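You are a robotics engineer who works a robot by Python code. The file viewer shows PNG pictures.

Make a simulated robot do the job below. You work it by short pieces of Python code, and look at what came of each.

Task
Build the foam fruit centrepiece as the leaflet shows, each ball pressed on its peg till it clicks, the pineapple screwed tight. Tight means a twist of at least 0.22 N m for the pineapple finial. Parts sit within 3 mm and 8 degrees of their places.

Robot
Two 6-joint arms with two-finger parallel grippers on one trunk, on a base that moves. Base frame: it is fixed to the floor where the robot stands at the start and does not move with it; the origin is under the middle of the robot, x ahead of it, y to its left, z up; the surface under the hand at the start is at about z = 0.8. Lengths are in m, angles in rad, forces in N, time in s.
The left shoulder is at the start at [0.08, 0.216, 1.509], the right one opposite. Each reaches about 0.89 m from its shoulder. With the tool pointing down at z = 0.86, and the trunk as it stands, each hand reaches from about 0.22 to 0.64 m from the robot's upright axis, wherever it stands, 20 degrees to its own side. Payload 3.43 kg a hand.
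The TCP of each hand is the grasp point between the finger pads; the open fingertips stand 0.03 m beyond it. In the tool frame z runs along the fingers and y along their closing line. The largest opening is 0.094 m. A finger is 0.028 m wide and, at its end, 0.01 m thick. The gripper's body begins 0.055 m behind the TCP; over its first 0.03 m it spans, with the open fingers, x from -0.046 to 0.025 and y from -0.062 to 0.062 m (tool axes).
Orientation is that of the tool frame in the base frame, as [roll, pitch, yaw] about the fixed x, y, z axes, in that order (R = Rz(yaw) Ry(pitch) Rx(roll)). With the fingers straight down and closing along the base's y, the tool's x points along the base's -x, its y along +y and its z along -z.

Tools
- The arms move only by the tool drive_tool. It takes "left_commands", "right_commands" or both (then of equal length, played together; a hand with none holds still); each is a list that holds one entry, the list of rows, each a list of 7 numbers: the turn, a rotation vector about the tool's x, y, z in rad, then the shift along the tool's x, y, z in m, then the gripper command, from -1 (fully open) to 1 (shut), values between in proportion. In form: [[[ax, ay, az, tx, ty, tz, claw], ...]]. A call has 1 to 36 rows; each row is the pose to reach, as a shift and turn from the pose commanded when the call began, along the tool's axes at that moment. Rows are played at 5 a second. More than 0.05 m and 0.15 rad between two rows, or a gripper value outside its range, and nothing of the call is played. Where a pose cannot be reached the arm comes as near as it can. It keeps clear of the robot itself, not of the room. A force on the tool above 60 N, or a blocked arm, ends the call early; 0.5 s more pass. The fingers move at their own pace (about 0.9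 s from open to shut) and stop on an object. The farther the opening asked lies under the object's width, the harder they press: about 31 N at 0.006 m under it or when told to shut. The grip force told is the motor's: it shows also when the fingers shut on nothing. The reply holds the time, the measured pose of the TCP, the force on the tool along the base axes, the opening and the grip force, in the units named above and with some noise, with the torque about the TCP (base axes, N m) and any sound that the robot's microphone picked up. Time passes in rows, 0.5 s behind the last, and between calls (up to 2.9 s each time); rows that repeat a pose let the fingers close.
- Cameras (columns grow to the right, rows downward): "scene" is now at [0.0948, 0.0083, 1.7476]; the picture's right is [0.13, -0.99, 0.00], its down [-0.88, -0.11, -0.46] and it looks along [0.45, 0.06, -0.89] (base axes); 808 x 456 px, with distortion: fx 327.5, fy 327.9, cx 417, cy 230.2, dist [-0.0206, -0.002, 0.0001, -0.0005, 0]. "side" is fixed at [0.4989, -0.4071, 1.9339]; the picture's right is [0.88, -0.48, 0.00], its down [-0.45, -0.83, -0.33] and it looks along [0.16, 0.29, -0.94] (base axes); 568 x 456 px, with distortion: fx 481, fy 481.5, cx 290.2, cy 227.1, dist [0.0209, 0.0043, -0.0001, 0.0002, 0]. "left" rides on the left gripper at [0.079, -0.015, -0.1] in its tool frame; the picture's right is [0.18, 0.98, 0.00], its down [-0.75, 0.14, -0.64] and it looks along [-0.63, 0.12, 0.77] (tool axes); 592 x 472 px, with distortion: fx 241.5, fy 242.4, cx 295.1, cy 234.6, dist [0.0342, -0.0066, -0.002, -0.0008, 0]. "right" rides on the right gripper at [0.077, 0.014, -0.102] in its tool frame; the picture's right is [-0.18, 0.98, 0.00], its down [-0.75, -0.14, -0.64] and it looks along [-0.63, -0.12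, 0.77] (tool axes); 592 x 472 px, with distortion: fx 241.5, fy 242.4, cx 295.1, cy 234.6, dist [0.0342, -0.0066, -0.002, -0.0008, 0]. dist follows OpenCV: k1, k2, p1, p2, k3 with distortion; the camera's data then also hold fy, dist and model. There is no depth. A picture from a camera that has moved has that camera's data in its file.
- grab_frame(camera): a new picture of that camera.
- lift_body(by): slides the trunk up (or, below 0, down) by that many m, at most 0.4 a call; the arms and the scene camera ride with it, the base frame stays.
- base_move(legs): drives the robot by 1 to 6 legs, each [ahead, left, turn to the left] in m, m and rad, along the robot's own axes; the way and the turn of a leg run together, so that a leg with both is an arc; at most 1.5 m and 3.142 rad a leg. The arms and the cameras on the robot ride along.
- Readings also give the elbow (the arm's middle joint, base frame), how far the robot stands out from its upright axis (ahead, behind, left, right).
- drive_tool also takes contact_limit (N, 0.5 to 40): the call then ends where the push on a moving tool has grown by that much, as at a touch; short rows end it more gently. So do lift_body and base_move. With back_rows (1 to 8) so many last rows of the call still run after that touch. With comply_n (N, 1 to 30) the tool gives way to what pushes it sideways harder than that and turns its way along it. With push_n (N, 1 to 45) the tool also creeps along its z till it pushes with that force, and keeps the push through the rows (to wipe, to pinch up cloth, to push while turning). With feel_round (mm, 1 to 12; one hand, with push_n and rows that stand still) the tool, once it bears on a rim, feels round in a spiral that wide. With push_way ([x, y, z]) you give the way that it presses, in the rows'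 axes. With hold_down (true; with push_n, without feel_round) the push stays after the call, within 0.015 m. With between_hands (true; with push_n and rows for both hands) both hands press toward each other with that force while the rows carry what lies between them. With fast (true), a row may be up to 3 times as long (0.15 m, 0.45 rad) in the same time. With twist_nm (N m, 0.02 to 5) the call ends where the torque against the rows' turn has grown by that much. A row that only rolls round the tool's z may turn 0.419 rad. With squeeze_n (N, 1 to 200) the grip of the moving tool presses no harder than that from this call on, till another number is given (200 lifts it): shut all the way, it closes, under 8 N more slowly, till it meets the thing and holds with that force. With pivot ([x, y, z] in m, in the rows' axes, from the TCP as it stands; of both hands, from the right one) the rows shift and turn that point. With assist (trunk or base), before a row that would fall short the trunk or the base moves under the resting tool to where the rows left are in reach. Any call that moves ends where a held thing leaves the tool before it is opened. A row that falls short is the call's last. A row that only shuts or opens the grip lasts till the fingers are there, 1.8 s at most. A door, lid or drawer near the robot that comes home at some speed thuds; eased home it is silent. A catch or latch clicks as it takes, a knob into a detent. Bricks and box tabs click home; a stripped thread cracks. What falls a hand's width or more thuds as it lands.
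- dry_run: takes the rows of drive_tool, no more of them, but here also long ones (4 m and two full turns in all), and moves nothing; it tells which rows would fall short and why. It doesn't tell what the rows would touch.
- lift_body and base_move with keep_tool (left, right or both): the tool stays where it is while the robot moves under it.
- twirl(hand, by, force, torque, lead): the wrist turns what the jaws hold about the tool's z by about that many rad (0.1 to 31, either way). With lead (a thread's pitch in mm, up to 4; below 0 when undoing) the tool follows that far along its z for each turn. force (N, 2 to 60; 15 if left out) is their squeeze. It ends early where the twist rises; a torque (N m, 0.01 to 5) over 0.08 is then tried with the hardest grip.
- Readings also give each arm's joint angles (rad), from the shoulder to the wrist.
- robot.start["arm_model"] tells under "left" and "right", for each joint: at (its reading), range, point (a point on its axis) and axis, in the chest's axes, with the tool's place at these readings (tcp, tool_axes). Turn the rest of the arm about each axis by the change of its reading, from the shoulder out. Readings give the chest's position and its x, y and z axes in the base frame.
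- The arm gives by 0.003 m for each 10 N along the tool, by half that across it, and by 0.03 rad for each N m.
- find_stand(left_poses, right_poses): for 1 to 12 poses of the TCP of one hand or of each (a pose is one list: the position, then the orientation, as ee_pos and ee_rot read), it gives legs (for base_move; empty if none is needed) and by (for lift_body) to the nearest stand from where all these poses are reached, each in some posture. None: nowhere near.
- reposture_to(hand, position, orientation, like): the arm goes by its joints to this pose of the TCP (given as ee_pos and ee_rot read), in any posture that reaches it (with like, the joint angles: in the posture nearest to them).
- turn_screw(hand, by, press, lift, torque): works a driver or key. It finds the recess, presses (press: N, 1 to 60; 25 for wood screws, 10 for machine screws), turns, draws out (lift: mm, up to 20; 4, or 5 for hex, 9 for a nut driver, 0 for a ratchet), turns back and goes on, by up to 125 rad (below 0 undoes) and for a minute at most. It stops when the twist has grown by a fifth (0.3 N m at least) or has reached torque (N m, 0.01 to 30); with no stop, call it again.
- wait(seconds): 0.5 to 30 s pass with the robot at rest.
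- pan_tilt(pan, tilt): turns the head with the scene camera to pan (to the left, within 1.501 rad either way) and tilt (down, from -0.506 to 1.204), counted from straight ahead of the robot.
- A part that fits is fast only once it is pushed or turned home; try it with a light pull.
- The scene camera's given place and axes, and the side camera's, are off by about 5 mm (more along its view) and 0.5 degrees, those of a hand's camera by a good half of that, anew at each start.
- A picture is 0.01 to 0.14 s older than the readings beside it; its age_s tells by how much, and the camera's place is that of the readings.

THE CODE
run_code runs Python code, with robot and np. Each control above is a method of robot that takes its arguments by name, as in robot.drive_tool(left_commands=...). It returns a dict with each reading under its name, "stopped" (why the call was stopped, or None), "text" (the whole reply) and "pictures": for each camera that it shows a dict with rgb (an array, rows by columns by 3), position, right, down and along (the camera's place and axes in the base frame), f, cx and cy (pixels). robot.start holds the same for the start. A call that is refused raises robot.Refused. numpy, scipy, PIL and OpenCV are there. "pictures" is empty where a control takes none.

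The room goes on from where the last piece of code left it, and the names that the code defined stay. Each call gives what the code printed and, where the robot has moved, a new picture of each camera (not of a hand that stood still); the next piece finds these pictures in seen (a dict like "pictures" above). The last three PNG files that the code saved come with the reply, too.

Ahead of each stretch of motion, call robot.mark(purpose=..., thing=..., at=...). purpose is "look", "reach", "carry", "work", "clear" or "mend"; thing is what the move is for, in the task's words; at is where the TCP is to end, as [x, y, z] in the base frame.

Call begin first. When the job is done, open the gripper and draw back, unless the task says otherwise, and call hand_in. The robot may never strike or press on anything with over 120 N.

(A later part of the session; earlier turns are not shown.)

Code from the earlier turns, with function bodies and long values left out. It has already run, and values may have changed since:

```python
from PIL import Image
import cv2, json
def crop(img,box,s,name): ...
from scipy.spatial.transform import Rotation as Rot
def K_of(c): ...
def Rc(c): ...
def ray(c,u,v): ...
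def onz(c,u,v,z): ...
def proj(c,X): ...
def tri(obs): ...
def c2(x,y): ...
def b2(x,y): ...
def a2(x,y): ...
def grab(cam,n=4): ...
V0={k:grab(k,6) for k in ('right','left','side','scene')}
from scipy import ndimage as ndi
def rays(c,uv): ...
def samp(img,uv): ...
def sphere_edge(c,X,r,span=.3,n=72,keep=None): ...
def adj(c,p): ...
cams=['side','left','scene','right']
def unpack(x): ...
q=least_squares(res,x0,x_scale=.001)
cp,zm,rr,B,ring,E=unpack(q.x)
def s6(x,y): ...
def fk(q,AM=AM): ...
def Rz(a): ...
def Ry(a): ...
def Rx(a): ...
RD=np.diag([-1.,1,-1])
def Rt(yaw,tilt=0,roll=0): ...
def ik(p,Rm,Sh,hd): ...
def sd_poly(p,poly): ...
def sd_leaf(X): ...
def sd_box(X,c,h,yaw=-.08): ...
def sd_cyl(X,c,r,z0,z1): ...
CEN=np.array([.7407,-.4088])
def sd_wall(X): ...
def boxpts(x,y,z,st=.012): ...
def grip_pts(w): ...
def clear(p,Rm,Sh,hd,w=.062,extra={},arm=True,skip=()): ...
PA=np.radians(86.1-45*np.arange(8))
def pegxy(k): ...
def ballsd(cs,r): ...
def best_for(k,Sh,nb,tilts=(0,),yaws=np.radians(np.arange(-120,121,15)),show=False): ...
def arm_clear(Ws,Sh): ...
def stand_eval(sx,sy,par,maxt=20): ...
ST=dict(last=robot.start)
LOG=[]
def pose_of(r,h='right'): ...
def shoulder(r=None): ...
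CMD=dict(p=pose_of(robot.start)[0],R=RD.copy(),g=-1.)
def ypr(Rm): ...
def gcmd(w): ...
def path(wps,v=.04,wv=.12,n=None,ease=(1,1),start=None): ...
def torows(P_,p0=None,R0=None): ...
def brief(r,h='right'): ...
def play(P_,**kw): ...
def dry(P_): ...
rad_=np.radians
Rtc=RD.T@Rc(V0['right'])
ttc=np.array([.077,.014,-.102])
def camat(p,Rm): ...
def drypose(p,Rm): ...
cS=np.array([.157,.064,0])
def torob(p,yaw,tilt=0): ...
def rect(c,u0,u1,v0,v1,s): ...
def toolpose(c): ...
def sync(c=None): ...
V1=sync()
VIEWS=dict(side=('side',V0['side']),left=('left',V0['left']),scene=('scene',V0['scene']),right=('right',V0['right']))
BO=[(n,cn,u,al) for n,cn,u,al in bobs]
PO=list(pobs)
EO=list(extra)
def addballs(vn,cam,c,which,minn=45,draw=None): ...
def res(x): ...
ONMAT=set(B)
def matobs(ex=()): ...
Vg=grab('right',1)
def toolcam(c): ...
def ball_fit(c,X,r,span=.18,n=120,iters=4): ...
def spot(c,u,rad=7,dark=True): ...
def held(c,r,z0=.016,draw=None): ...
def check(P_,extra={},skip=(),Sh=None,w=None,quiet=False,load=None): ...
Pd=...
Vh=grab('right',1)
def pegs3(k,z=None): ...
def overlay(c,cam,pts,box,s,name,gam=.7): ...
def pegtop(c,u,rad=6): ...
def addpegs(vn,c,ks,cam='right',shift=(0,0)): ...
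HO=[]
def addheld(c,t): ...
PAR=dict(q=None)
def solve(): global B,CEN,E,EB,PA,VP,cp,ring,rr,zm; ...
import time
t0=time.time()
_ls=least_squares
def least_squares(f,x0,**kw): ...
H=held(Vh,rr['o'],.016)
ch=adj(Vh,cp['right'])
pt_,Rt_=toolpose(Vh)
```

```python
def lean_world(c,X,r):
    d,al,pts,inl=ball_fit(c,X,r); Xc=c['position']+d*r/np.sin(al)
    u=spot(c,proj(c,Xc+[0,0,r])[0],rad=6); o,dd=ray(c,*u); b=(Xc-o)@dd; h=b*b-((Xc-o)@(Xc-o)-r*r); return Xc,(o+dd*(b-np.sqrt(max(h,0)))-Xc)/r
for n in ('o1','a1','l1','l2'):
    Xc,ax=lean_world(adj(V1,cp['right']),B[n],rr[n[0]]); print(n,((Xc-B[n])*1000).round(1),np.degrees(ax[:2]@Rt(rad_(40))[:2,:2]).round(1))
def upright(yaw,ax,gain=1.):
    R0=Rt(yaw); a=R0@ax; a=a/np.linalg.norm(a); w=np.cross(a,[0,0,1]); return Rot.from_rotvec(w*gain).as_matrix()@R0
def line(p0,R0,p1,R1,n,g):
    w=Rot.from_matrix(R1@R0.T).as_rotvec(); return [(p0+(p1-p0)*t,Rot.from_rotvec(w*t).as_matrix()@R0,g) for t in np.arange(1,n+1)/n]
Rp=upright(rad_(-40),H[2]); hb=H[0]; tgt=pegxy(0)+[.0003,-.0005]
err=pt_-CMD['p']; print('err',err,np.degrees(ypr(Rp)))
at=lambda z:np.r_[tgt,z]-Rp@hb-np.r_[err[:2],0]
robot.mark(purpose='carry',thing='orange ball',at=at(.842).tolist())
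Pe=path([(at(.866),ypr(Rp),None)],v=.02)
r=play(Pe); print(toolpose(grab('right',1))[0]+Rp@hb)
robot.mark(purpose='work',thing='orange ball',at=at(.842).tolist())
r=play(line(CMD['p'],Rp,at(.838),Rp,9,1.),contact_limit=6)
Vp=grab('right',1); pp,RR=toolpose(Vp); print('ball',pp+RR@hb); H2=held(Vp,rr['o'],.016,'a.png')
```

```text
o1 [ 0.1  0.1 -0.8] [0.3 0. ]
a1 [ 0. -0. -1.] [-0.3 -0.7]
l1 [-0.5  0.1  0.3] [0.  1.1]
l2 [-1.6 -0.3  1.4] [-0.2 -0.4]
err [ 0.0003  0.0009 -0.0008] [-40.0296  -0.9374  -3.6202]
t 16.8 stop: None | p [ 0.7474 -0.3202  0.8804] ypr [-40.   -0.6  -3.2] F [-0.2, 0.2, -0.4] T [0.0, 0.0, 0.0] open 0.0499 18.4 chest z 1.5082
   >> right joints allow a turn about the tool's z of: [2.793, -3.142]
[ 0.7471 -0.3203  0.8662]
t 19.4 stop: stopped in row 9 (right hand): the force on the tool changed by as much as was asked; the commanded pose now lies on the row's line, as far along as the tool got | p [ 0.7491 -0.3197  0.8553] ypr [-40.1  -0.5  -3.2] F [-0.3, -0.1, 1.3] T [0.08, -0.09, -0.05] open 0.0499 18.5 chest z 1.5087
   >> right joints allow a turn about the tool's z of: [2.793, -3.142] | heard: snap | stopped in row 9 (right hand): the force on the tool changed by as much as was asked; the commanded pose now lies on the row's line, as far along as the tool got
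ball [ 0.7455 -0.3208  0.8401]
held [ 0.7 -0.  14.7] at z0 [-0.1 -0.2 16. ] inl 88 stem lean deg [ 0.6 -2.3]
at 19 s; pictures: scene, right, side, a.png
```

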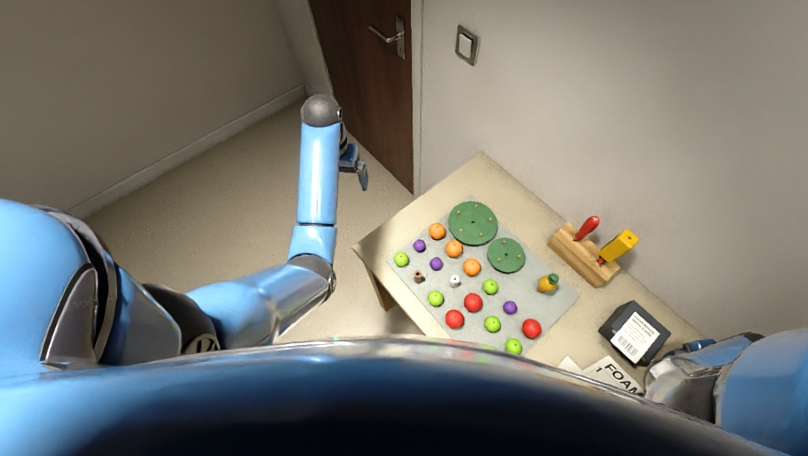

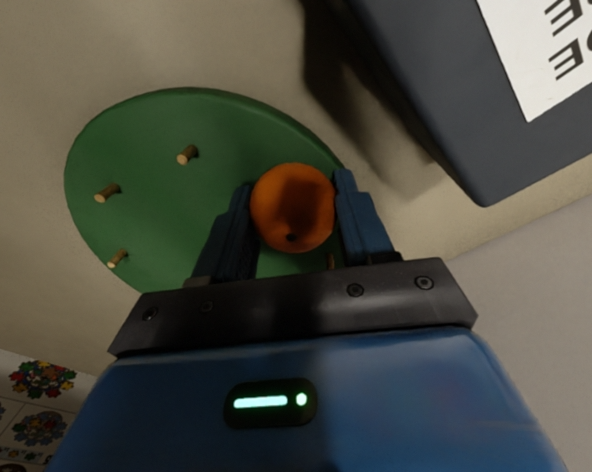

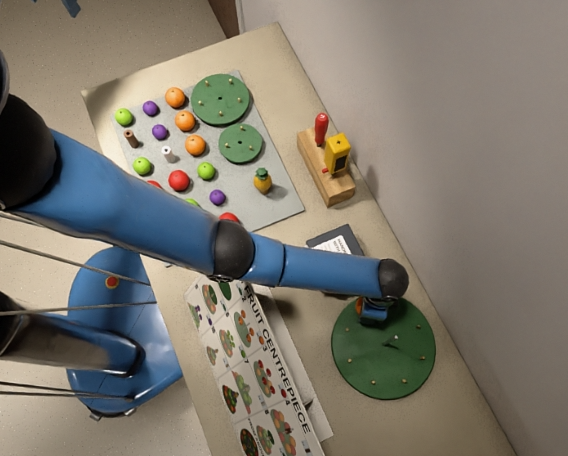

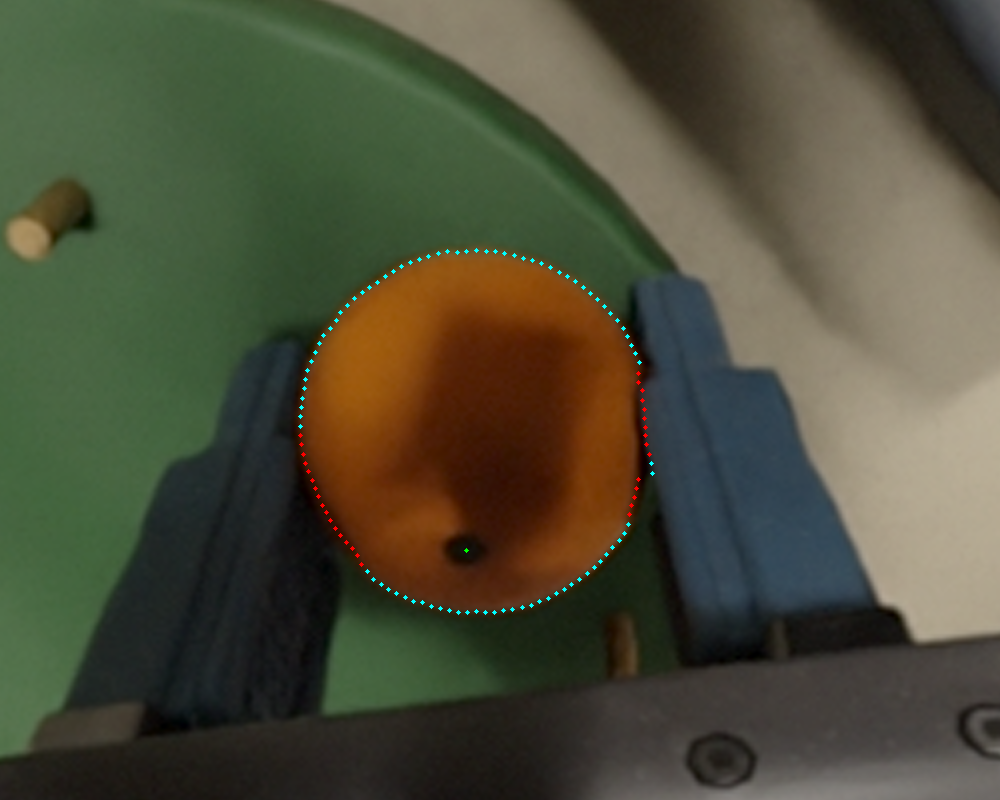

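```python
CMD['R']=Rp; CMD['p']=np.r_[at(.84)[:2],pp[2]]
robot.mark(purpose='work',thing='orange ball',at=(CMD['p']+[0,0,.002]).tolist())
up=CMD['p']+[0,0,.002]
r=play([(up,Rp,1.),(up,Rp,1.),(up,Rp,1.)])
Vq=grab('right',1); p2,R2=toolpose(Vq); print('moved',(p2-pp)*1000); H3=held(Vq,rr['o'],.016)
for c in (Vp,Vq):
    ca=adj(c,cp['right'])
    print([ (pegtop(c,proj(ca,pegs3(k))[0],8)[0]-proj(ca,pegs3(k))[0]).round(2) for k in (7,6,5)])
```

```text
t 20.1 stop: None | p [ 0.7487 -0.3198  0.8575] ypr [-40.1  -0.5  -3.1] F [0.0, 0.3, -4.6] T [0.09, -0.16, 0.0] open 0.0499 17.6 chest z 1.509
   >> right joints allow a turn about the tool's z of: [2.793, -3.142]
moved [3.3003 2.2707 0.9112]
held [ 0.7 -0.  14.8] at z0 [-0.1 -0.2 16. ] inl 88 stem lean deg [ 0.7 -2.6]
[array([-2.14,  0.49]), array([-0.32,  0.47]), array([-0.79, -0.21])]
[array([4.5 , 1.33]), array([4.52, 1.  ]), array([2.56, 0.34])]
at 20 s; pictures: scene, side
```

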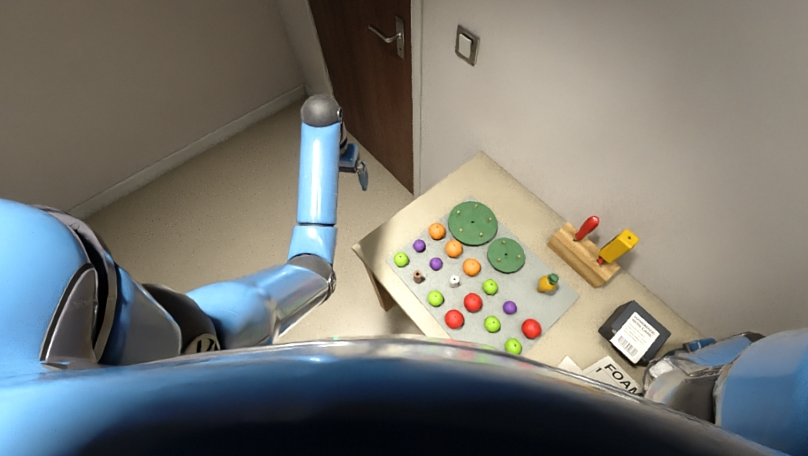

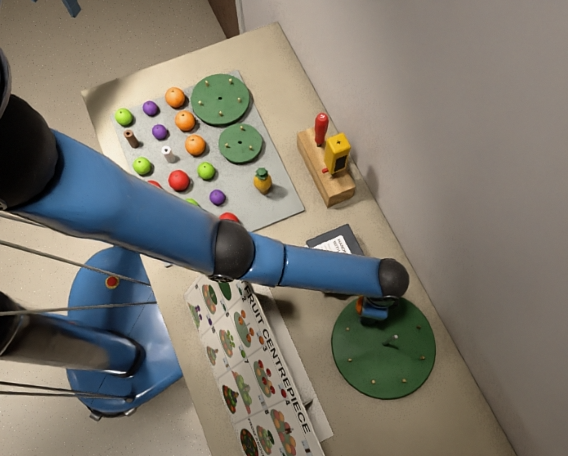

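```python
def side_pegs(c,ks=range(8)):
    ca=adj(c,cp['side']); out={}
    for k in ks:
        u=proj(ca,pegs3(k))[0]; w,con,ar=pegtop(c,u,3); out[k]=((onz(ca,*w,ring[2])-pegs3(k))[:2]*1000).round(1)
    return out
print(side_pegs(V0['side'],(2,3,4,5,6))); print(side_pegs(seen['side'],(2,3,4,5,6)))
for c in (Vh,Vp,Vq,grab('right',1)):
    p_,R_=toolpose(c); print(c['position'],p_,np.degrees(ypr(R_)).round(2),c['age_s'],[pegtop(c,proj(adj(c,cp['right']),pegs3(k))[0],8)[0].round(1) for k in (7,6,5)])
for r_ in LOG[-4:]: print(r_['right_ee_pos'],r_['right_joint angles'],r_['chest position'],r_['chest axes'],r_['robot x, y, heading'], fk(r_['right_joint angles'])[0]@np.array(r_['chest axes'])+r_['chest position'])
```

```text
{2: array([-0. ,  0.3]), 3: array([ 0.7, -0.2]), 4: array([0.4, 0.4]), 5: array([0.5, 0.2]), 6: array([0.4, 0. ])}
{2: array([1.8, 0.8]), 3: array([ 0.6, -0.5]), 4: array([0.8, 1.1]), 5: array([0.9, 1.2]), 6: array([1.2, 1.3])}
[ 0.6992 -0.2597  1.0264] [ 0.7489 -0.3198  0.9242] [-40.09  -0.15   0.03] 0.021 [array([209.2, 123.5]), array([142.4, 157.4]), array([144.3, 219. ])]
[ 0.7011 -0.2568  0.9568] [ 0.7467 -0.3206  0.8549] [-40.09  -0.56  -3.08] 0.023 [array([181.2, 158.9]), array([ 99.1, 198.2]), array([110.6, 264.8])]
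[ 0.7045 -0.2546  0.9578] [ 0.75   -0.3184  0.8559] [-40.11  -0.63  -3.07] 0.032 [array([181.2, 158.3]), array([ 98.4, 197.4]), array([109.5, 264.1])]
[ 0.7045 -0.2546  0.9578] [ 0.75   -0.3184  0.8559] [-40.11  -0.63  -3.07] 0.032 [array([181.3, 158.3]), array([ 98.4, 197.4]), array([109.5, 264.1])]
[0.7512, -0.3199, 0.9248] [1.227, 0.353, 0.0, 1.175, 0.0, -1.529, 0.117] [0.1583, 0.0651, 1.5082] [[0.7977, 0.603, -0.0002], [-0.603, 0.7977, 0.0003], [0.0004, -0.0001, 1.0]] [0.1603, 0.0655, 0.645] [ 0.7495 -0.3193  0.9254]
[0.7474, -0.3202, 0.8804] [1.204, 0.401, 0.0, 0.958, -0.058, -1.379, 0.152] [0.1579, 0.0652, 1.5082] [[0.7977, 0.6031, -0.0001], [-0.6031, 0.7977, 0.0], [0.0001, 0.0, 1.0]] [0.1604, 0.0655, 0.645] [ 0.748  -0.3192  0.8816]
[0.7491, -0.3197, 0.8553] [1.206, 0.445, 0.0, 0.799, -0.056, -1.264, 0.157] [0.1582, 0.0652, 1.5087] [[0.7977, 0.603, 0.0], [-0.603, 0.7977, -0.0002], [-0.0001, 0.0001, 1.0]] [0.1603, 0.0655, 0.645] [ 0.7483 -0.3195  0.8562]
[0.7487, -0.3198, 0.8575] [1.204, 0.443, 0.0, 0.806, -0.054, -1.267, 0.159] [0.1592, 0.064, 1.509] [[0.7977, 0.6031, -0.0004], [-0.6031, 0.7977, 0.0006], [0.0007, -0.0003, 1.0]] [0.1604, 0.0655, 0.645] [ 0.7499 -0.3195  0.8569]
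at 20 s; pictures: none, as the robot has not moved
```

```python
def chest_mean():
    rs=[r_ for r_ in LOG if abs(r_['robot x, y, heading'][2]-ST['last']['robot x, y, heading'][2])<.01 and abs(r_['robot x, y, heading'][0]-ST['last']['robot x, y, heading'][0])<.004]
    xy=np.mean([r_['chest position'][:2] for r_ in rs],0); h=np.mean([np.arctan2(r_['chest axes'][0][1],r_['chest axes'][0][0]) for r_ in rs]); return xy,h
def fused(c,r):
    xy,h=chest_mean(); pf,Rf,_=fk(r['right_joint angles']); pf=Rz(h)@pf+np.r_[xy,r['chest position'][2]]; Rf=Rz(h)@Rf
    pr,Rr=pose_of(r); pc,Rcm=toolpose(c)
    return (pf+pr+pc)/3,Rot.from_matrix([Rf,Rr,Rcm]).mean().as_matrix(),(pf,pr,pc)
def refit(c,r):
    p,Rm,_=fused(c,r); c=dict(c); c['position']=p+Rm@ttc; c['right'],c['down'],c['along']=(Rm@Rtc).T; return c
def hv_(): return refit(grab('right',1),ST['last'])
print([(r_['clock']) for r_ in LOG])
VIEWS['r2']=('right',refit(Vg,LOG[2])); VIEWS['r3']=('right',refit(Vh,LOG[3]))
for v,u in (('r4',refit(Vp,LOG[5])),):
    addpegs(v,u,[7,6,5])
src=open('/dev/null').read()
_f=least_squares
# looser place priors for the hand views
import types
code=solve.__code__; solve.__code__=code.replace(co_consts=tuple(k.replace(co_consts=tuple(.0008 if (isinstance(z,float) and z==.0004) else z for z in k.co_consts)) if isinstance(k,types.CodeType) and k.co_name=='f' else k for k in code.co_consts))
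solve(); print(VP)
PLACED={0:'o'}; ZS=.8405
def placedobs(ex=()):
    cs=[np.r_[pegxy(k),ZS] for k in PLACED if k not in ex]
    return {'placed':ballsd(cs,.026)} if cs else {}
VIA=np.array([.695,-.11,.99])
def reach_path(gp,yaw,wopen,wrel=None,zup=.07,ztop=.99,vias=None,v=.045):
    p0=CMD['p']; y0=ypr(CMD['R']); g1=gcmd(wrel or wopen); g2=gcmd(wopen)
    w=[(p0+[0,0,.05],y0,g1)]
    if vias is None:
        vias=[np.r_[(p0[:2]*.62+VIA[:2]*.38),max(ztop-.01,p0[2]+.06)],np.r_[VIA[:2],ztop]]
        vias.append(np.r_[(VIA[:2]*.45+gp[:2]*.55),.975])
    pts=[w[0][0]]+list(vias)+[gp+[0,0,zup]]; s=np.r_[0,np.cumsum(np.linalg.norm(np.diff(pts,axis=0),axis=1))]; s/=s[-1]
    for p_,t in zip(pts[1:],s[1:]): w.append((p_,y0*(1-t)+np.array([yaw,0,0])*t,g1+(g2-g1)*t))
    w.append((gp,yaw,g2))
    return [(p0,CMD['R'],g1)]+path(w,v=v,start=(p0,CMD['R'],g1))
gp=B['o2']+[0,0,.016]
for y in (30,40,50): check([(gp,Rt(rad_(y)),gcmd(.066))],matobs(['o2']))
Pf=reach_path(gp,rad_(40),.066); check(Pf,{**matobs(['o2']),**placedobs([0])})
```

```text
[3.1, 6.0, 11.4, 15.4, 16.8, 19.4, 20.1]
7 [0.26 1.78] 108 54.2
6 [1.68 1.74] 112 42.5
5 [0.82 0.89] 150 16.0
cost 46.5 right [ 0.0013 -0.0012 -0.0023 -0.0029 -0.0014 -0.0003] zm 0.8046 {'o': 0.0257, 'a': 0.0257, 'l': 0.0216, 'p': 0.0183} ring [ 0.7403 -0.4066  0.8321  0.0875  1.5011] eb [-0.36 -0.13 -0.35 -0.21] stand [-0. -0. -0.]
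{'left': array([-0.0003,  0.0003, -0.0003,  0.    , -0.0011, -0.0003]), 'right': array([-0.    ,  0.0003, -0.    , -0.0002, -0.0001,  0.0002]), 'r1': array([-0.0001,  0.0008, -0.0001,  0.    ,  0.0004, -0.0005]), 'l1': array([ 0.0006, -0.    ,  0.0004, -0.0003,  0.0011,  0.0007]), 'r2': array([-0.0003, -0.0005,  0.0004, -0.0006, -0.001 ,  0.0002]), 'r3': array([-0.0007, -0.0007, -0.0001,  0.0001, -0.0002, -0.0002]), 'r4': array([ 0.0001, -0.0001, -0.0001,  0.0001, -0.0001,  0.0002])}
1 rows; clear {'mo': (0.012, 0), 'ml': (0.016, 0), 'mp': (0.043, 0), 'th': (0.019, 0), 'wt': (0.033, 0), 'table': (0.013, 0)} reach 0.599 q1 0.29 q4 1.23 q6 -1.36 q7 0.41..0.41
1 rows; clear {'mo': (0.018, 0), 'ml': (0.022, 0), 'mp': (0.044, 0), 'th': (0.017, 0), 'wt': (0.025, 0), 'table': (0.013, 0)} reach 0.599 q1 0.29 q4 1.23 q6 -1.36 q7 0.24..0.24
1 rows; clear {'mo': (0.025, 0), 'ml': (0.029, 0), 'mp': (0.042, 0), 'th': (0.016, 0), 'wt': (0.017, 0), 'table': (0.013, 0)} reach 0.599 q1 0.29 q4 1.23 q6 -1.36 q7 0.07..0.07
21 rows; clear {'rod': (0.032, 1), 'printer': (0.02, 0), 'mo': (0.018, 20), 'ml': (0.022, 19), 'mp': (0.044, 20), 'th': (0.017, 20), 'wt': (0.025, 20), 'pine': (0.024, 13), 'table': (0.013, 20)} reach 0.655 q1 1.20 q4 1.93 q6 -1.85 q7 0.00..0.25
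at 20 s; pictures: none, as the robot has not moved
```

```python
def pick(n,thing,yaw,wopen=.066,wrel=None,dz=.016,squeeze=20,pre=None,**kw):
    gp=B[n]+[0,0,dz]; Pf=reach_path(gp,rad_(yaw),wopen,wrel,**kw)
    m,qs,Dd=check(Pf,{**matobs([n]),**placedobs([ST.get('lastpeg')])})
    assert min(v[0] for v in m.values())>.004 and Dd<.678
    robot.mark(purpose='reach',thing=thing,at=gp.tolist())
    r=play(Pf+[(gp,Pf[-1][1],Pf[-1][2]),(gp,Pf[-1][1],1.)],squeeze_n=squeeze); ONMAT.discard(n)
    c=hv_(); print('pose err',((toolpose(c)[0]-CMD['p'])*1000).round(1)); return held(c,rr[n[0]],dz),c
ST['lastpeg']=0
H,Vg2=pick('o2','orange ball',45)
print(side_pegs(grab('side',1),(1,2,3,4,5,6,7)))
crop(grab('side',1)['rgb'],(320,280,450,410),6,'a.png')
```

```text
21 rows; clear {'rod': (0.032, 1), 'printer': (0.02, 0), 'mo': (0.021, 19), 'ml': (0.025, 19), 'mp': (0.043, 20), 'th': (0.016, 19), 'wt': (0.021, 20), 'pine': (0.024, 13), 'table': (0.013, 20)} reach 0.655 q1 1.20 q4 1.93 q6 -1.85 q7 -0.02..0.17
t 26.8 stop: None | p [0.5816 0.2507 0.848 ] ypr [45.1  0.2  0. ] F [0.9, -0.5, 0.2] T [-0.01, 0.0, 0.02] open 0.0497 18.6 chest z 1.5083
   >> right joints allow a turn about the tool's z of: [2.793, -3.142]
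pose err [-0.2 -0.3  2.2]
held [ 0.1 -0.  17.2] at z0 [ 0.9  0.1 16. ] inl 89 stem lean deg [ 0.5 -1.1]
{1: array([1.8, 0. ]), 2: array([ 0.8, -0.2]), 3: array([0.8, 0.4]), 4: array([0.8, 1.2]), 5: array([0.8, 1.3]), 6: array([1.5, 1.3]), 7: array([1.7, 1.1])}
at 27 s; pictures: scene, right, side, a.png
```

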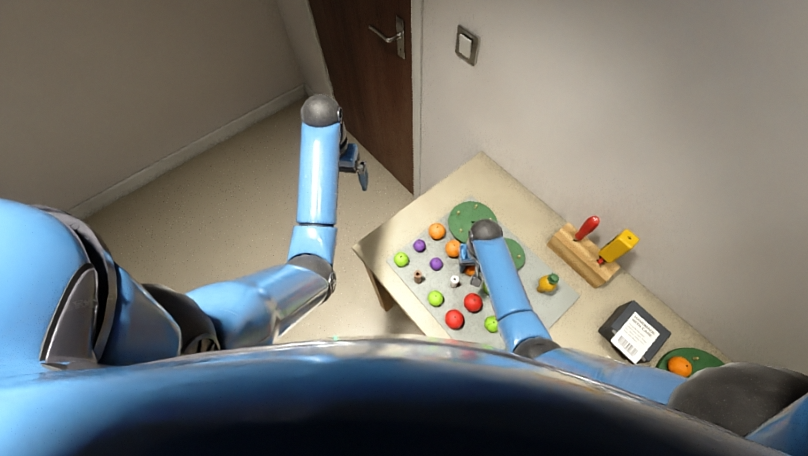

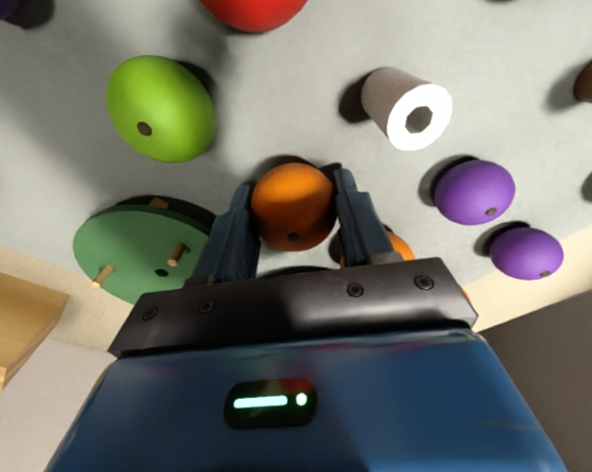

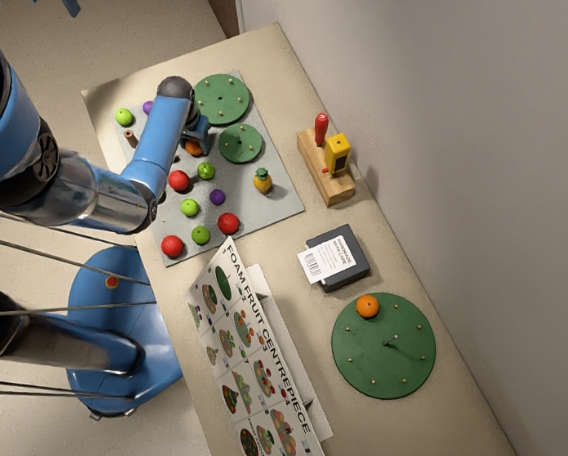

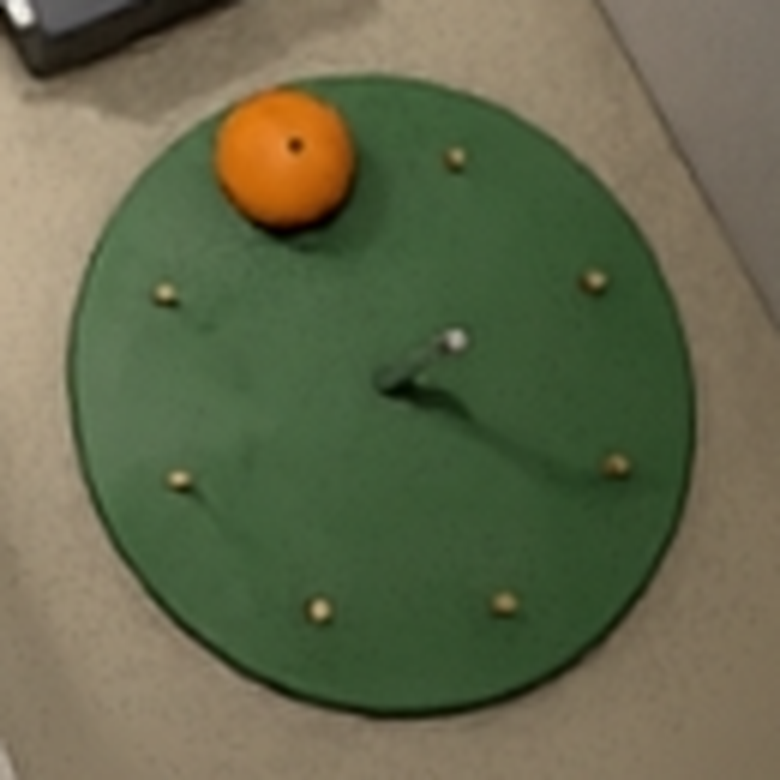

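```python
def carry_path(hv,yaw,ztop=.99,vias=None,v=.045):
    p0=CMD['p']; y0=ypr(CMD['R']); ye=np.array((list(np.atleast_1d(yaw))+[0,0])[:3]); w=[(p0+[0,0,.05],y0,None)]
    if vias is None:
        vias=[np.r_[(VIA[:2]*.4+p0[:2]*.6),.975],np.r_[VIA[:2],ztop],np.r_[(hv[:2]*.75+VIA[:2]*.25),max(ztop-.01,hv[2]+.02)]]
    pts=[w[0][0]]+list(vias)+[hv]; s=np.r_[0,np.cumsum(np.linalg.norm(np.diff(pts,axis=0),axis=1))]; s=np.minimum(s/s[-2]*1.0,1)
    for p_,t in zip(pts[1:],s[1:]): w.append((p_,y0*(1-t)+ye*t,None))
    return path(w,v=v)
def hover_meas(c,pegs,k,t,dz=.016,draw='a.png',ztop=None):
    """pegs: dict of free peg tops (3d). returns target xy, ball in tool, axis"""
    H=held(c,rr[t],dz); ca=adj(c,cp['right']); tc=toolcam(c); offs={}
    for j,X in pegs.items():
        u=proj(ca,X)[0]
        if not(12<u[0]<580 and 12<u[1]<270): continue
        w,con,ar=pegtop(c,u,6); col=samp(c['rgb'],w[None])[0]
        ok=con>35 and ar<90 and .62<col[1]/col[0]<.97 and .3<col[2]/col[0]<.75 and np.linalg.norm(w-u)<6
        o=(onz(ca,*w,X[2])-X)[:2]; print('  peg',j,(o*1000).round(1),round(con),round(ar),'' if ok else 'no')
        if ok: offs[j]=o
    overlay(c,'right',list(pegs.values()),(60,50,460,300),3,draw)
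    return H,offs
robot.mark(purpose='carry',thing='orange ball',at=[*pegxy(6),.857])
hv=np.r_[pegxy(6),.925]; Pd=carry_path(hv,rad_(-55))
m,qs,Dd=check(Pd,{**matobs(),**placedobs()},w=.05,load=[0,0,.016,.026])
check([(np.r_[pegxy(6),.856],Rt(rad_(-55)),gcmd(.066))],placedobs())
if min(v[0] for v in m.values())>.012:
    r=play(Pd); Vh=hv_(); print('pose err',((toolpose(Vh)[0]-CMD['p'])*1000).round(1))
    H,offs=hover_meas(Vh,{j:pegs3(j) for j in range(8) if j not in PLACED},6,'o')
```

```text
22 rows; clear {'rod': (0.044, 21), 'mo': (0.023, 0), 'ml': (0.027, 0), 'th': (0.024, 0), 'wt': (0.024, 0), 'pine': (0.027, 6), 'table': (0.026, 0), 'L_mo': (0.028, 0), 'L_ml': (0.033, 0), 'L_th': (0.037, 0), 'L_wt': (0.034, 0), 'L_pine': (0.021, 7)} reach 0.591 q1 1.49 q4 1.92 q6 -1.84 q7 0.11..0.30
1 rows; clear {'arm_leaf': (0.023, 0), 'rod': (0.033, 0)} reach 0.637 q1 1.49 q4 0.96 q6 -1.31 q7 0.11..0.11
t 31.5 stop: None | p [ 0.655  -0.4006  0.9248] ypr [-54.8   0.    0. ] F [0.0, -0.5, -0.8] T [0.0, 0.0, -0.05] open 0.0497 18.1 chest z 1.5083
   >> right joints allow a turn about the tool's z of: [2.793, -2.967]
pose err [ 2.   0.4 -0.3]
held [ 0.2  0.1 16.9] at z0 [ 0.7  0.2 16. ] inl 90 stem lean deg [ 0.2 -1.6]
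  peg 1 [ 1.4 -1.2] 135 21 
  peg 2 [ 1.1 -1. ] 151 12 
  peg 3 [-0.8  8.2] 24 61 no
  peg 4 [ 1.2 -0.7] 98 6 
  peg 5 [-0.9  8.6] 9 51 no
  peg 6 [1.9 0.2] 90 19 
  peg 7 [ 1.5 -0.5] 134 31
at 32 s; pictures: scene, right, side, a.png
```

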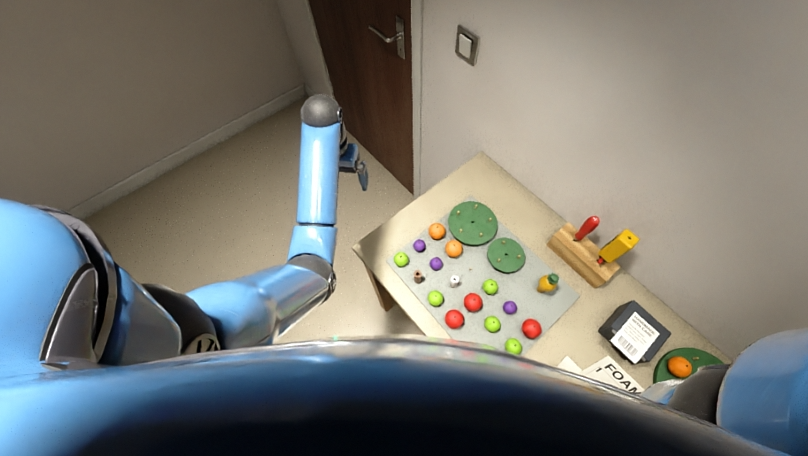

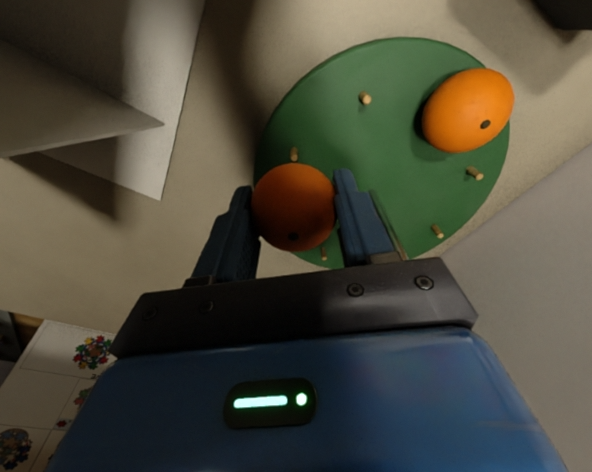

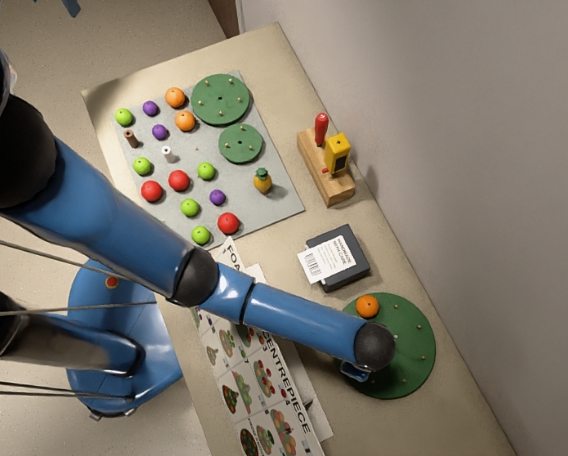

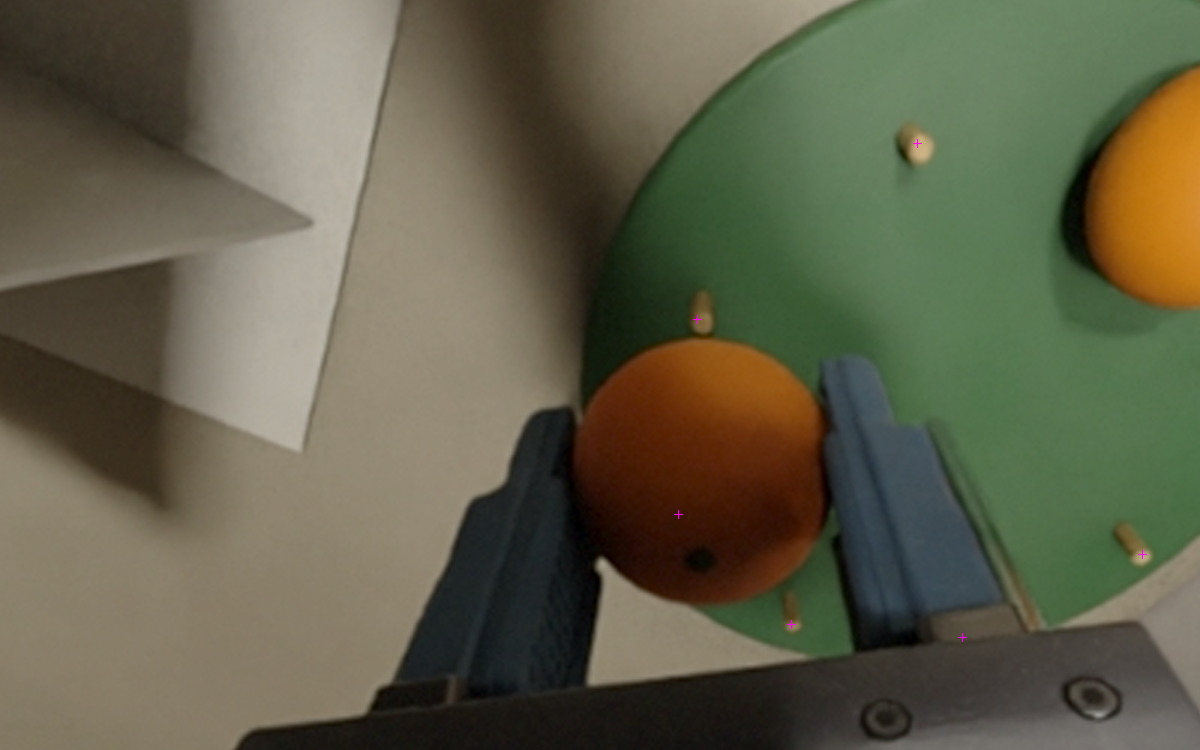

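```python
def seat(thing,tgt,H,c,yaw,zs,lim=7,gain=1.,zfree=.026):
    Rp=upright(rad_(yaw),H[2],gain); hb=H[0]; err=toolpose(c)[0]-CMD['p']; err[2]=0
    at=lambda z:np.r_[tgt,z]-Rp@hb-err
    robot.mark(purpose='carry',thing=thing,at=at(zs).tolist())
    r=play(path([(at(zs+zfree),ypr(Rp),None)],v=.025))
    robot.mark(purpose='work',thing=thing,at=at(zs).tolist())
    r=play(line(CMD['p'],Rp,at(zs-.004),Rp,8,1.),contact_limit=lim)
    c2_=hv_(); pp,RR=toolpose(c2_); print('ball at',pp+RR@hb,'want',np.r_[tgt,zs])
    CMD['R']=Rp; CMD['p']=np.r_[at(zs)[:2],pp[2] if r['stopped'] else at(zs-.004)[2]]
    ST['at']=at; ST['Rp']=Rp; ST['hb']=hb
    return 'snap' in r['text'],c2_
def pull(thing,d=.0016):
    up=CMD['p']+[0,0,d]; robot.mark(purpose='work',thing=thing,at=up.tolist())
    r=play([(up,CMD['R'],1.)]*3); return r['right_force'][2]
ok,c=seat('orange ball',pegxy(6)+[.0018,0],H,Vh,-55,ZS)
if ok: print('pull',pull('orange ball'))
```

```text
t 32.8 stop: None | p [ 0.6548 -0.4025  0.8834] ypr [-54.8   0.1  -1.4] F [-0.1, 0.0, -0.5] T [-0.02, -0.02, -0.01] open 0.0497 17.8 chest z 1.5083
   >> right joints allow a turn about the tool's z of: [2.793, -3.142]
t 35.1 stop: stopped in row 8 (right hand): the force on the tool changed by as much as was asked; the commanded pose now lies on the row's line, as far along as the tool got | p [ 0.6538 -0.4011  0.8578] ypr [-54.9  -0.1  -1.3] F [-0.8, 0.8, 0.0] T [0.08, -0.06, -0.04] open 0.0496 18.4 chest z 1.5083
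   >> right joints allow a turn about the tool's z of: [2.793, -3.142] | heard: snap | stopped in row 8 (right hand): the force on the tool changed by as much as was asked; the commanded pose now lies on the row's line, as far along as the tool got
ball at [ 0.6535 -0.4007  0.8401] want [ 0.6543 -0.4005  0.8405]
t 36.0 stop: None | p [ 0.6546 -0.4003  0.8592] ypr [-54.8  -0.2  -1.4] F [-1.2, -0.3, -3.2] T [0.04, 0.0, 0.04] open 0.0496 18.4 chest z 1.5083
   >> right joints allow a turn about the tool's z of: [2.793, -3.142]
pull -3.2
at 36 s; pictures: scene, right, side
```

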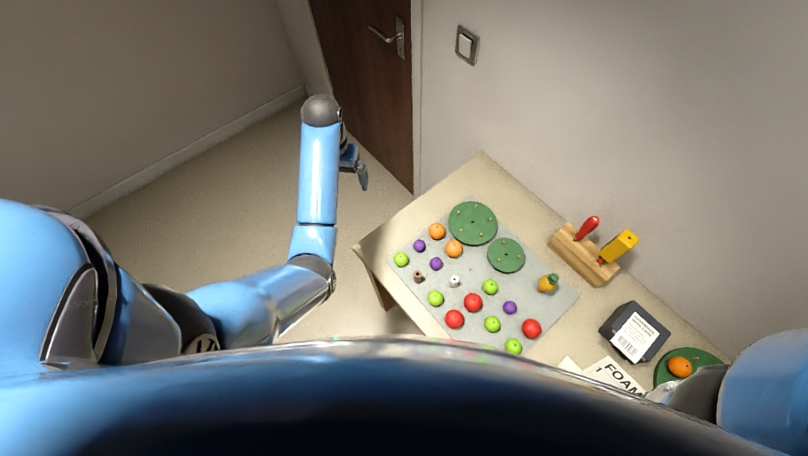

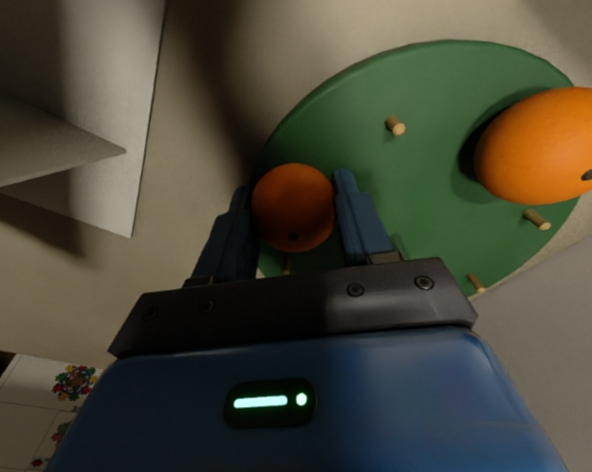

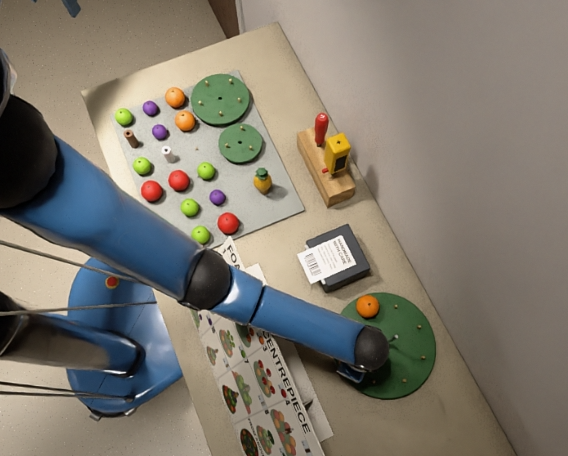

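```python
PLACED[6]='o'; ST['lastpeg']=6
S_,hd_=shoulder()
for k,yaws in ((4,(-40,-20,0)),(2,(-40,-30,-20,30)),(1,(-50,)),(3,(35,45)),(5,(-50,)),(7,(35,45))):
    for y in yaws:
        for sz in np.arange(1.508,1.3,-.005):
            o,qq,Dd=clear(np.r_[pegxy(k),.853],Rt(rad_(y)),np.r_[S_[:2],sz],hd_,w=.066,extra={'nb':ballsd([np.r_[pegxy((k+s)%8),ZS] for s in (1,-1)],.026)} if k%2 else {})
            if Dd<.672: break
        print(k,y,round(sz,3),round(Dd,3),{a:round(float(b),3) for a,b in o.items() if b<.045},qq.round(2))
for n in ('o3','o4','l5','p3'):
    print(n,[round(ik(B[n]+[0,0,.016],RD,np.r_[S_[:2],sz],hd_)[3],3) for sz in (1.508,1.49,1.47)])
gp=B['o4']+[0,0,.016]; Pf=reach_path(gp,rad_(45),.066); dry(Pf)
for sz in (1.508,1.49,1.475): check(Pf[3:],{**matobs(['o4']),**placedobs([6])},Sh=np.r_[S_[:2],sz])
```

```text
4 -40 1.398 0.671 {'rod': 0.031} [ 1.5   0.75  0.    0.62  0.   -1.37 -0.15]
4 -20 1.398 0.671 {'rod': 0.033} [ 1.5   0.75  0.    0.62  0.   -1.37 -0.5 ]
4 0 1.398 0.671 {'rod': 0.035} [ 1.5   0.75  0.    0.62  0.   -1.37 -0.85]
2 -40 1.373 0.671 {'wall': 0.012, 'arm_wall': 0.026, 'rod': 0.042} [ 1.28  0.79  0.    0.61  0.   -1.41  0.06]
2 -30 1.373 0.671 {'wall': 0.012, 'arm_wall': 0.026, 'rod': 0.029} [ 1.28  0.79  0.    0.61  0.   -1.41 -0.11]
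2 -20 1.373 0.671 {'wall': 0.012, 'arm_wall': 0.026, 'rod': 0.015} [ 1.28  0.79  0.    0.61  0.   -1.41 -0.29]
2 30 1.373 0.671 {'wall': 0.012, 'arm_wall': 0.026, 'rod': 0.011} [ 1.28  0.79  0.    0.61  0.   -1.41 -1.16]
1 -50 1.458 0.671 {'wall': 0.037, 'rod': 0.035, 'nb': 0.022} [ 1.21  0.64  0.    0.61  0.   -1.26  0.31]
3 35 1.343 0.671 {'arm_leaf': 0.034, 'wall': 0.038, 'rod': 0.035, 'nb': 0.019} [ 1.39  0.85  0.    0.61  0.   -1.46 -1.36]
3 45 1.343 0.671 {'arm_leaf': 0.034, 'wall': 0.035, 'rod': 0.035, 'nb': 0.02} [ 1.39  0.85  0.    0.61  0.   -1.46 -1.53]
5 -50 1.488 0.672 {'rod': 0.035, 'nb': 0.022} [ 1.54  0.6   0.    0.6   0.   -1.19 -0.02]
7 35 1.508 0.624 {'arm_leaf': 0.021, 'rod': 0.035, 'nb': 0.019} [ 1.35  0.27  0.    1.06  0.   -1.33 -1.31]
7 45 1.508 0.624 {'arm_leaf': 0.021, 'rod': 0.035, 'nb': 0.02} [ 1.35  0.27  0.    1.06  0.   -1.33 -1.49]
o3 [np.float64(0.646), np.float64(0.633), np.float64(0.619)]
o4 [np.float64(0.698), np.float64(0.686), np.float64(0.674)]
l5 [np.float64(0.673), np.float64(0.661), np.float64(0.648)]
p3 [np.float64(0.686), np.float64(0.673), np.float64(0.66)]
dry: right hand would fall short: row 25, 26 (row 25: the arm is stretched; short by 0.006 m and 0.0 rad; the last pose is in reach with the trunk moved by -0.1 m; with assist the robot looks for a place from which the rows are in reach)
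23 rows; clear {'mo': (0.022, 22), 'mp': (0.017, 22), 'mh': (0.0, 21), 'pine': (0.03, 12), 'table': (0.013, 22)} reach 0.698 q1 1.45 q4 1.88 q6 -1.85 q7 0.07..0.41
23 rows; clear {'arm_leaf': (0.043, 0), 'mo': (0.022, 22), 'mp': (0.017, 22), 'mh': (0.0, 21), 'pine': (0.03, 12), 'table': (0.013, 22)} reach 0.686 q1 1.45 q4 1.93 q6 -1.90 q7 0.07..0.41
23 rows; clear {'arm_leaf': (0.033, 0), 'mo': (0.022, 22), 'mp': (0.017, 22), 'mh': (0.0, 21), 'pine': (0.03, 12), 'table': (0.013, 22)} reach 0.677 q1 1.45 q4 1.97 q6 -1.95 q7 0.07..0.41
at 36 s; pictures: scene, side
```

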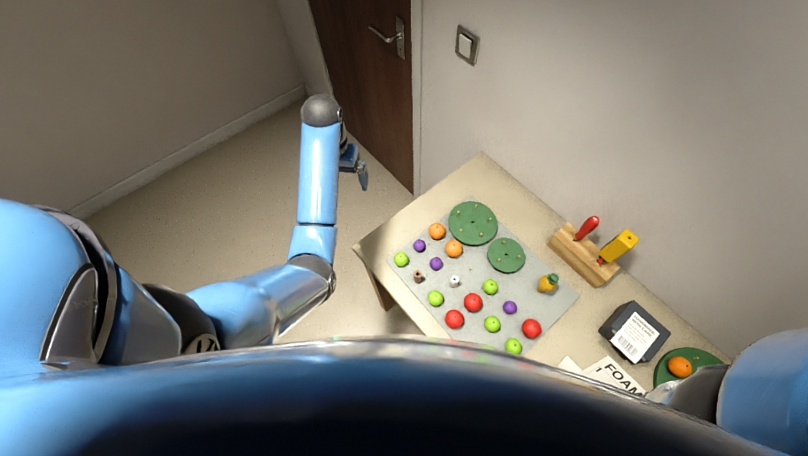

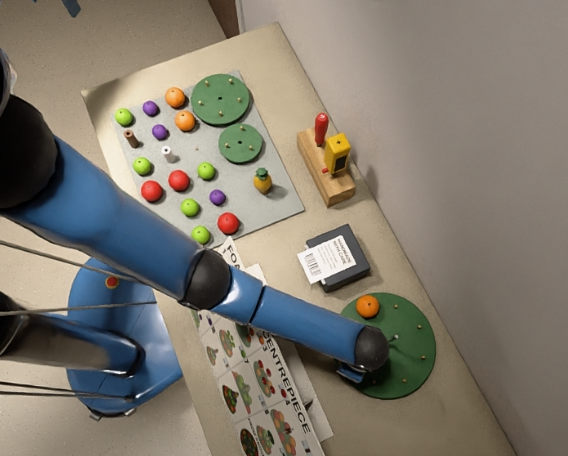

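```python
def best_yaw(n,pref,w=.066,dz=.016,cap=.014,rng=range(-50,81,5)):
    S_,hd_=shoulder(); sc=[]
    for y in rng:
        o,_,_=clear(B[n]+[0,0,dz],Rt(rad_(y)),S_,hd_,w=w,extra=matobs([n]),skip=('table',)); o2,_,_=clear(B[n]+[0,0,dz+.04],Rt(rad_(y)),S_,hd_,w=w,extra=matobs([n]),skip=('table',))
        sc.append((min(min(o.values()),min(o2.values()),cap)-abs(y-pref)*3e-5,y))
    print('yaw',n,max(sc)); return max(sc)[1]
def lift(by):
    r=robot.lift_body(by=float(by)); z0=ST['last']['chest position'][2]; ST['last']=r; LOG.append(r); brief(r); CMD['p']=CMD['p']+[0,0,by]; return r
def to_hover(thing,xy,yaw,sz,zh=.925,zs=.857,r_=.026,dz=.016,ztop=.99,vias=None):
    S_,hd_=shoulder(); dl=S_[2]-sz if abs(S_[2]-sz)>.004 else 0
    hv=np.r_[xy,zh+dl]; Pd=carry_path(hv,rad_(yaw),ztop=ztop,vias=vias)
    m,qs,Dd=check(Pd,{**matobs(),**placedobs()},w=2*r_,load=[0,0,dz,r_])
    m2,_,D2=check([(np.r_[xy,z],Rt(rad_(yaw)),1) for z in np.linspace(zh,zs-.004,5)],placedobs(),w=2*r_+.012,Sh=np.r_[S_[:2],sz])
    assert min(v[0] for v in m.values())>.009 and min(v[0] for v in m2.values())>.008 and max(Dd,D2)<.678 and qs[:,5].min()>-1.99
    robot.mark(purpose='carry',thing=thing,at=[*map(float,xy),zs])
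    r=play(Pd); assert not r['stopped']
    if dl: lift(-dl)
    c=hv_(); print('pose err',((toolpose(c)[0]-CMD['p'])*1000).round(1)); return c
def freepegs(): return {j:pegs3(j) for j in range(8) if j not in PLACED}
H,Vg3=pick('o3','orange ball',best_yaw('o3',35))
Vh=to_hover('orange ball',pegxy(4),-40,1.393,ztop=1.0)
H,offs=hover_meas(Vh,freepegs(),4,'o')
```

```text
yaw o3 (np.float64(0.012825692750625742), 35)
24 rows; clear {'arm_leaf': (0.026, 0), 'rod': (0.031, 1), 'mo': (0.015, 22), 'mp': (0.023, 22), 'mh': (0.013, 23), 'pine': (0.029, 14), 'table': (0.013, 23)} reach 0.646 q1 1.48 q4 1.90 q6 -1.85 q7 0.07..0.45
t 42.8 stop: None | p [0.5878 0.3306 0.8492] ypr [35.3  0.1 -0.1] F [-0.5, -1.3, 1.5] T [0.02, 0.0, -0.01] open 0.0501 17.9 chest z 1.5083
   >> right joints allow a turn about the tool's z of: [2.443, -3.316]
pose err [-1.   0.9  3.4]
held [-0.2  0.2 18. ] at z0 [ 1.1  0.5 16. ] inl 82 stem lean deg [0.4 2.2]
24 rows; clear {'mo': (0.019, 0), 'mp': (0.025, 0), 'mh': (0.014, 0), 'pine': (0.031, 7), 'table': (0.026, 0), 'L_mo': (0.028, 0), 'L_mp': (0.031, 0), 'L_mh': (0.015, 0), 'L_pine': (0.024, 8)} reach 0.637 q1 1.50 q4 1.92 q6 -1.96 q7 -0.15..0.43
5 rows; clear {'arm_leaf': (0.03, 0), 'rod': (0.031, 2)} reach 0.669 q1 1.50 q4 0.98 q6 -1.67 q7 -0.15..-0.15
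t 47.9 stop: None | p [ 0.7361 -0.4935  1.0408] ypr [-40.1  -0.1   0.1] F [0.4, -0.9, 0.5] T [0.03, 0.0, 0.0] open 0.0501 18.6 chest z 1.5083
   >> right joints allow a turn about the tool's z of: [3.142, -2.793]
t 49.9 stop: None | p [ 0.7365 -0.4923  0.925 ] ypr [-40.1  -0.2   0.2] F [-0.7, 0.6, 0.0] T [0.0, -0.02, 0.0] open 0.0501 17.9 chest z 1.3943
pose err [1.6 1.4 0.1]
held [-0.6  0.1 18.6] at z0 [ 1.1  0.4 16. ] inl 89 stem lean deg [-0.2  1.9]
  peg 1 [ 1.9 -1.5] 132 46 
  peg 2 [ 1.7 -1.7] 142 26 
  peg 3 [ 1.6 -1.3] 122 18 
  peg 4 [ 2.  -0.9] 51 26 no
  peg 5 [ 2.2 -0.9] 45 60 no
at 50 s; pictures: scene, right, left, side, a.png
```

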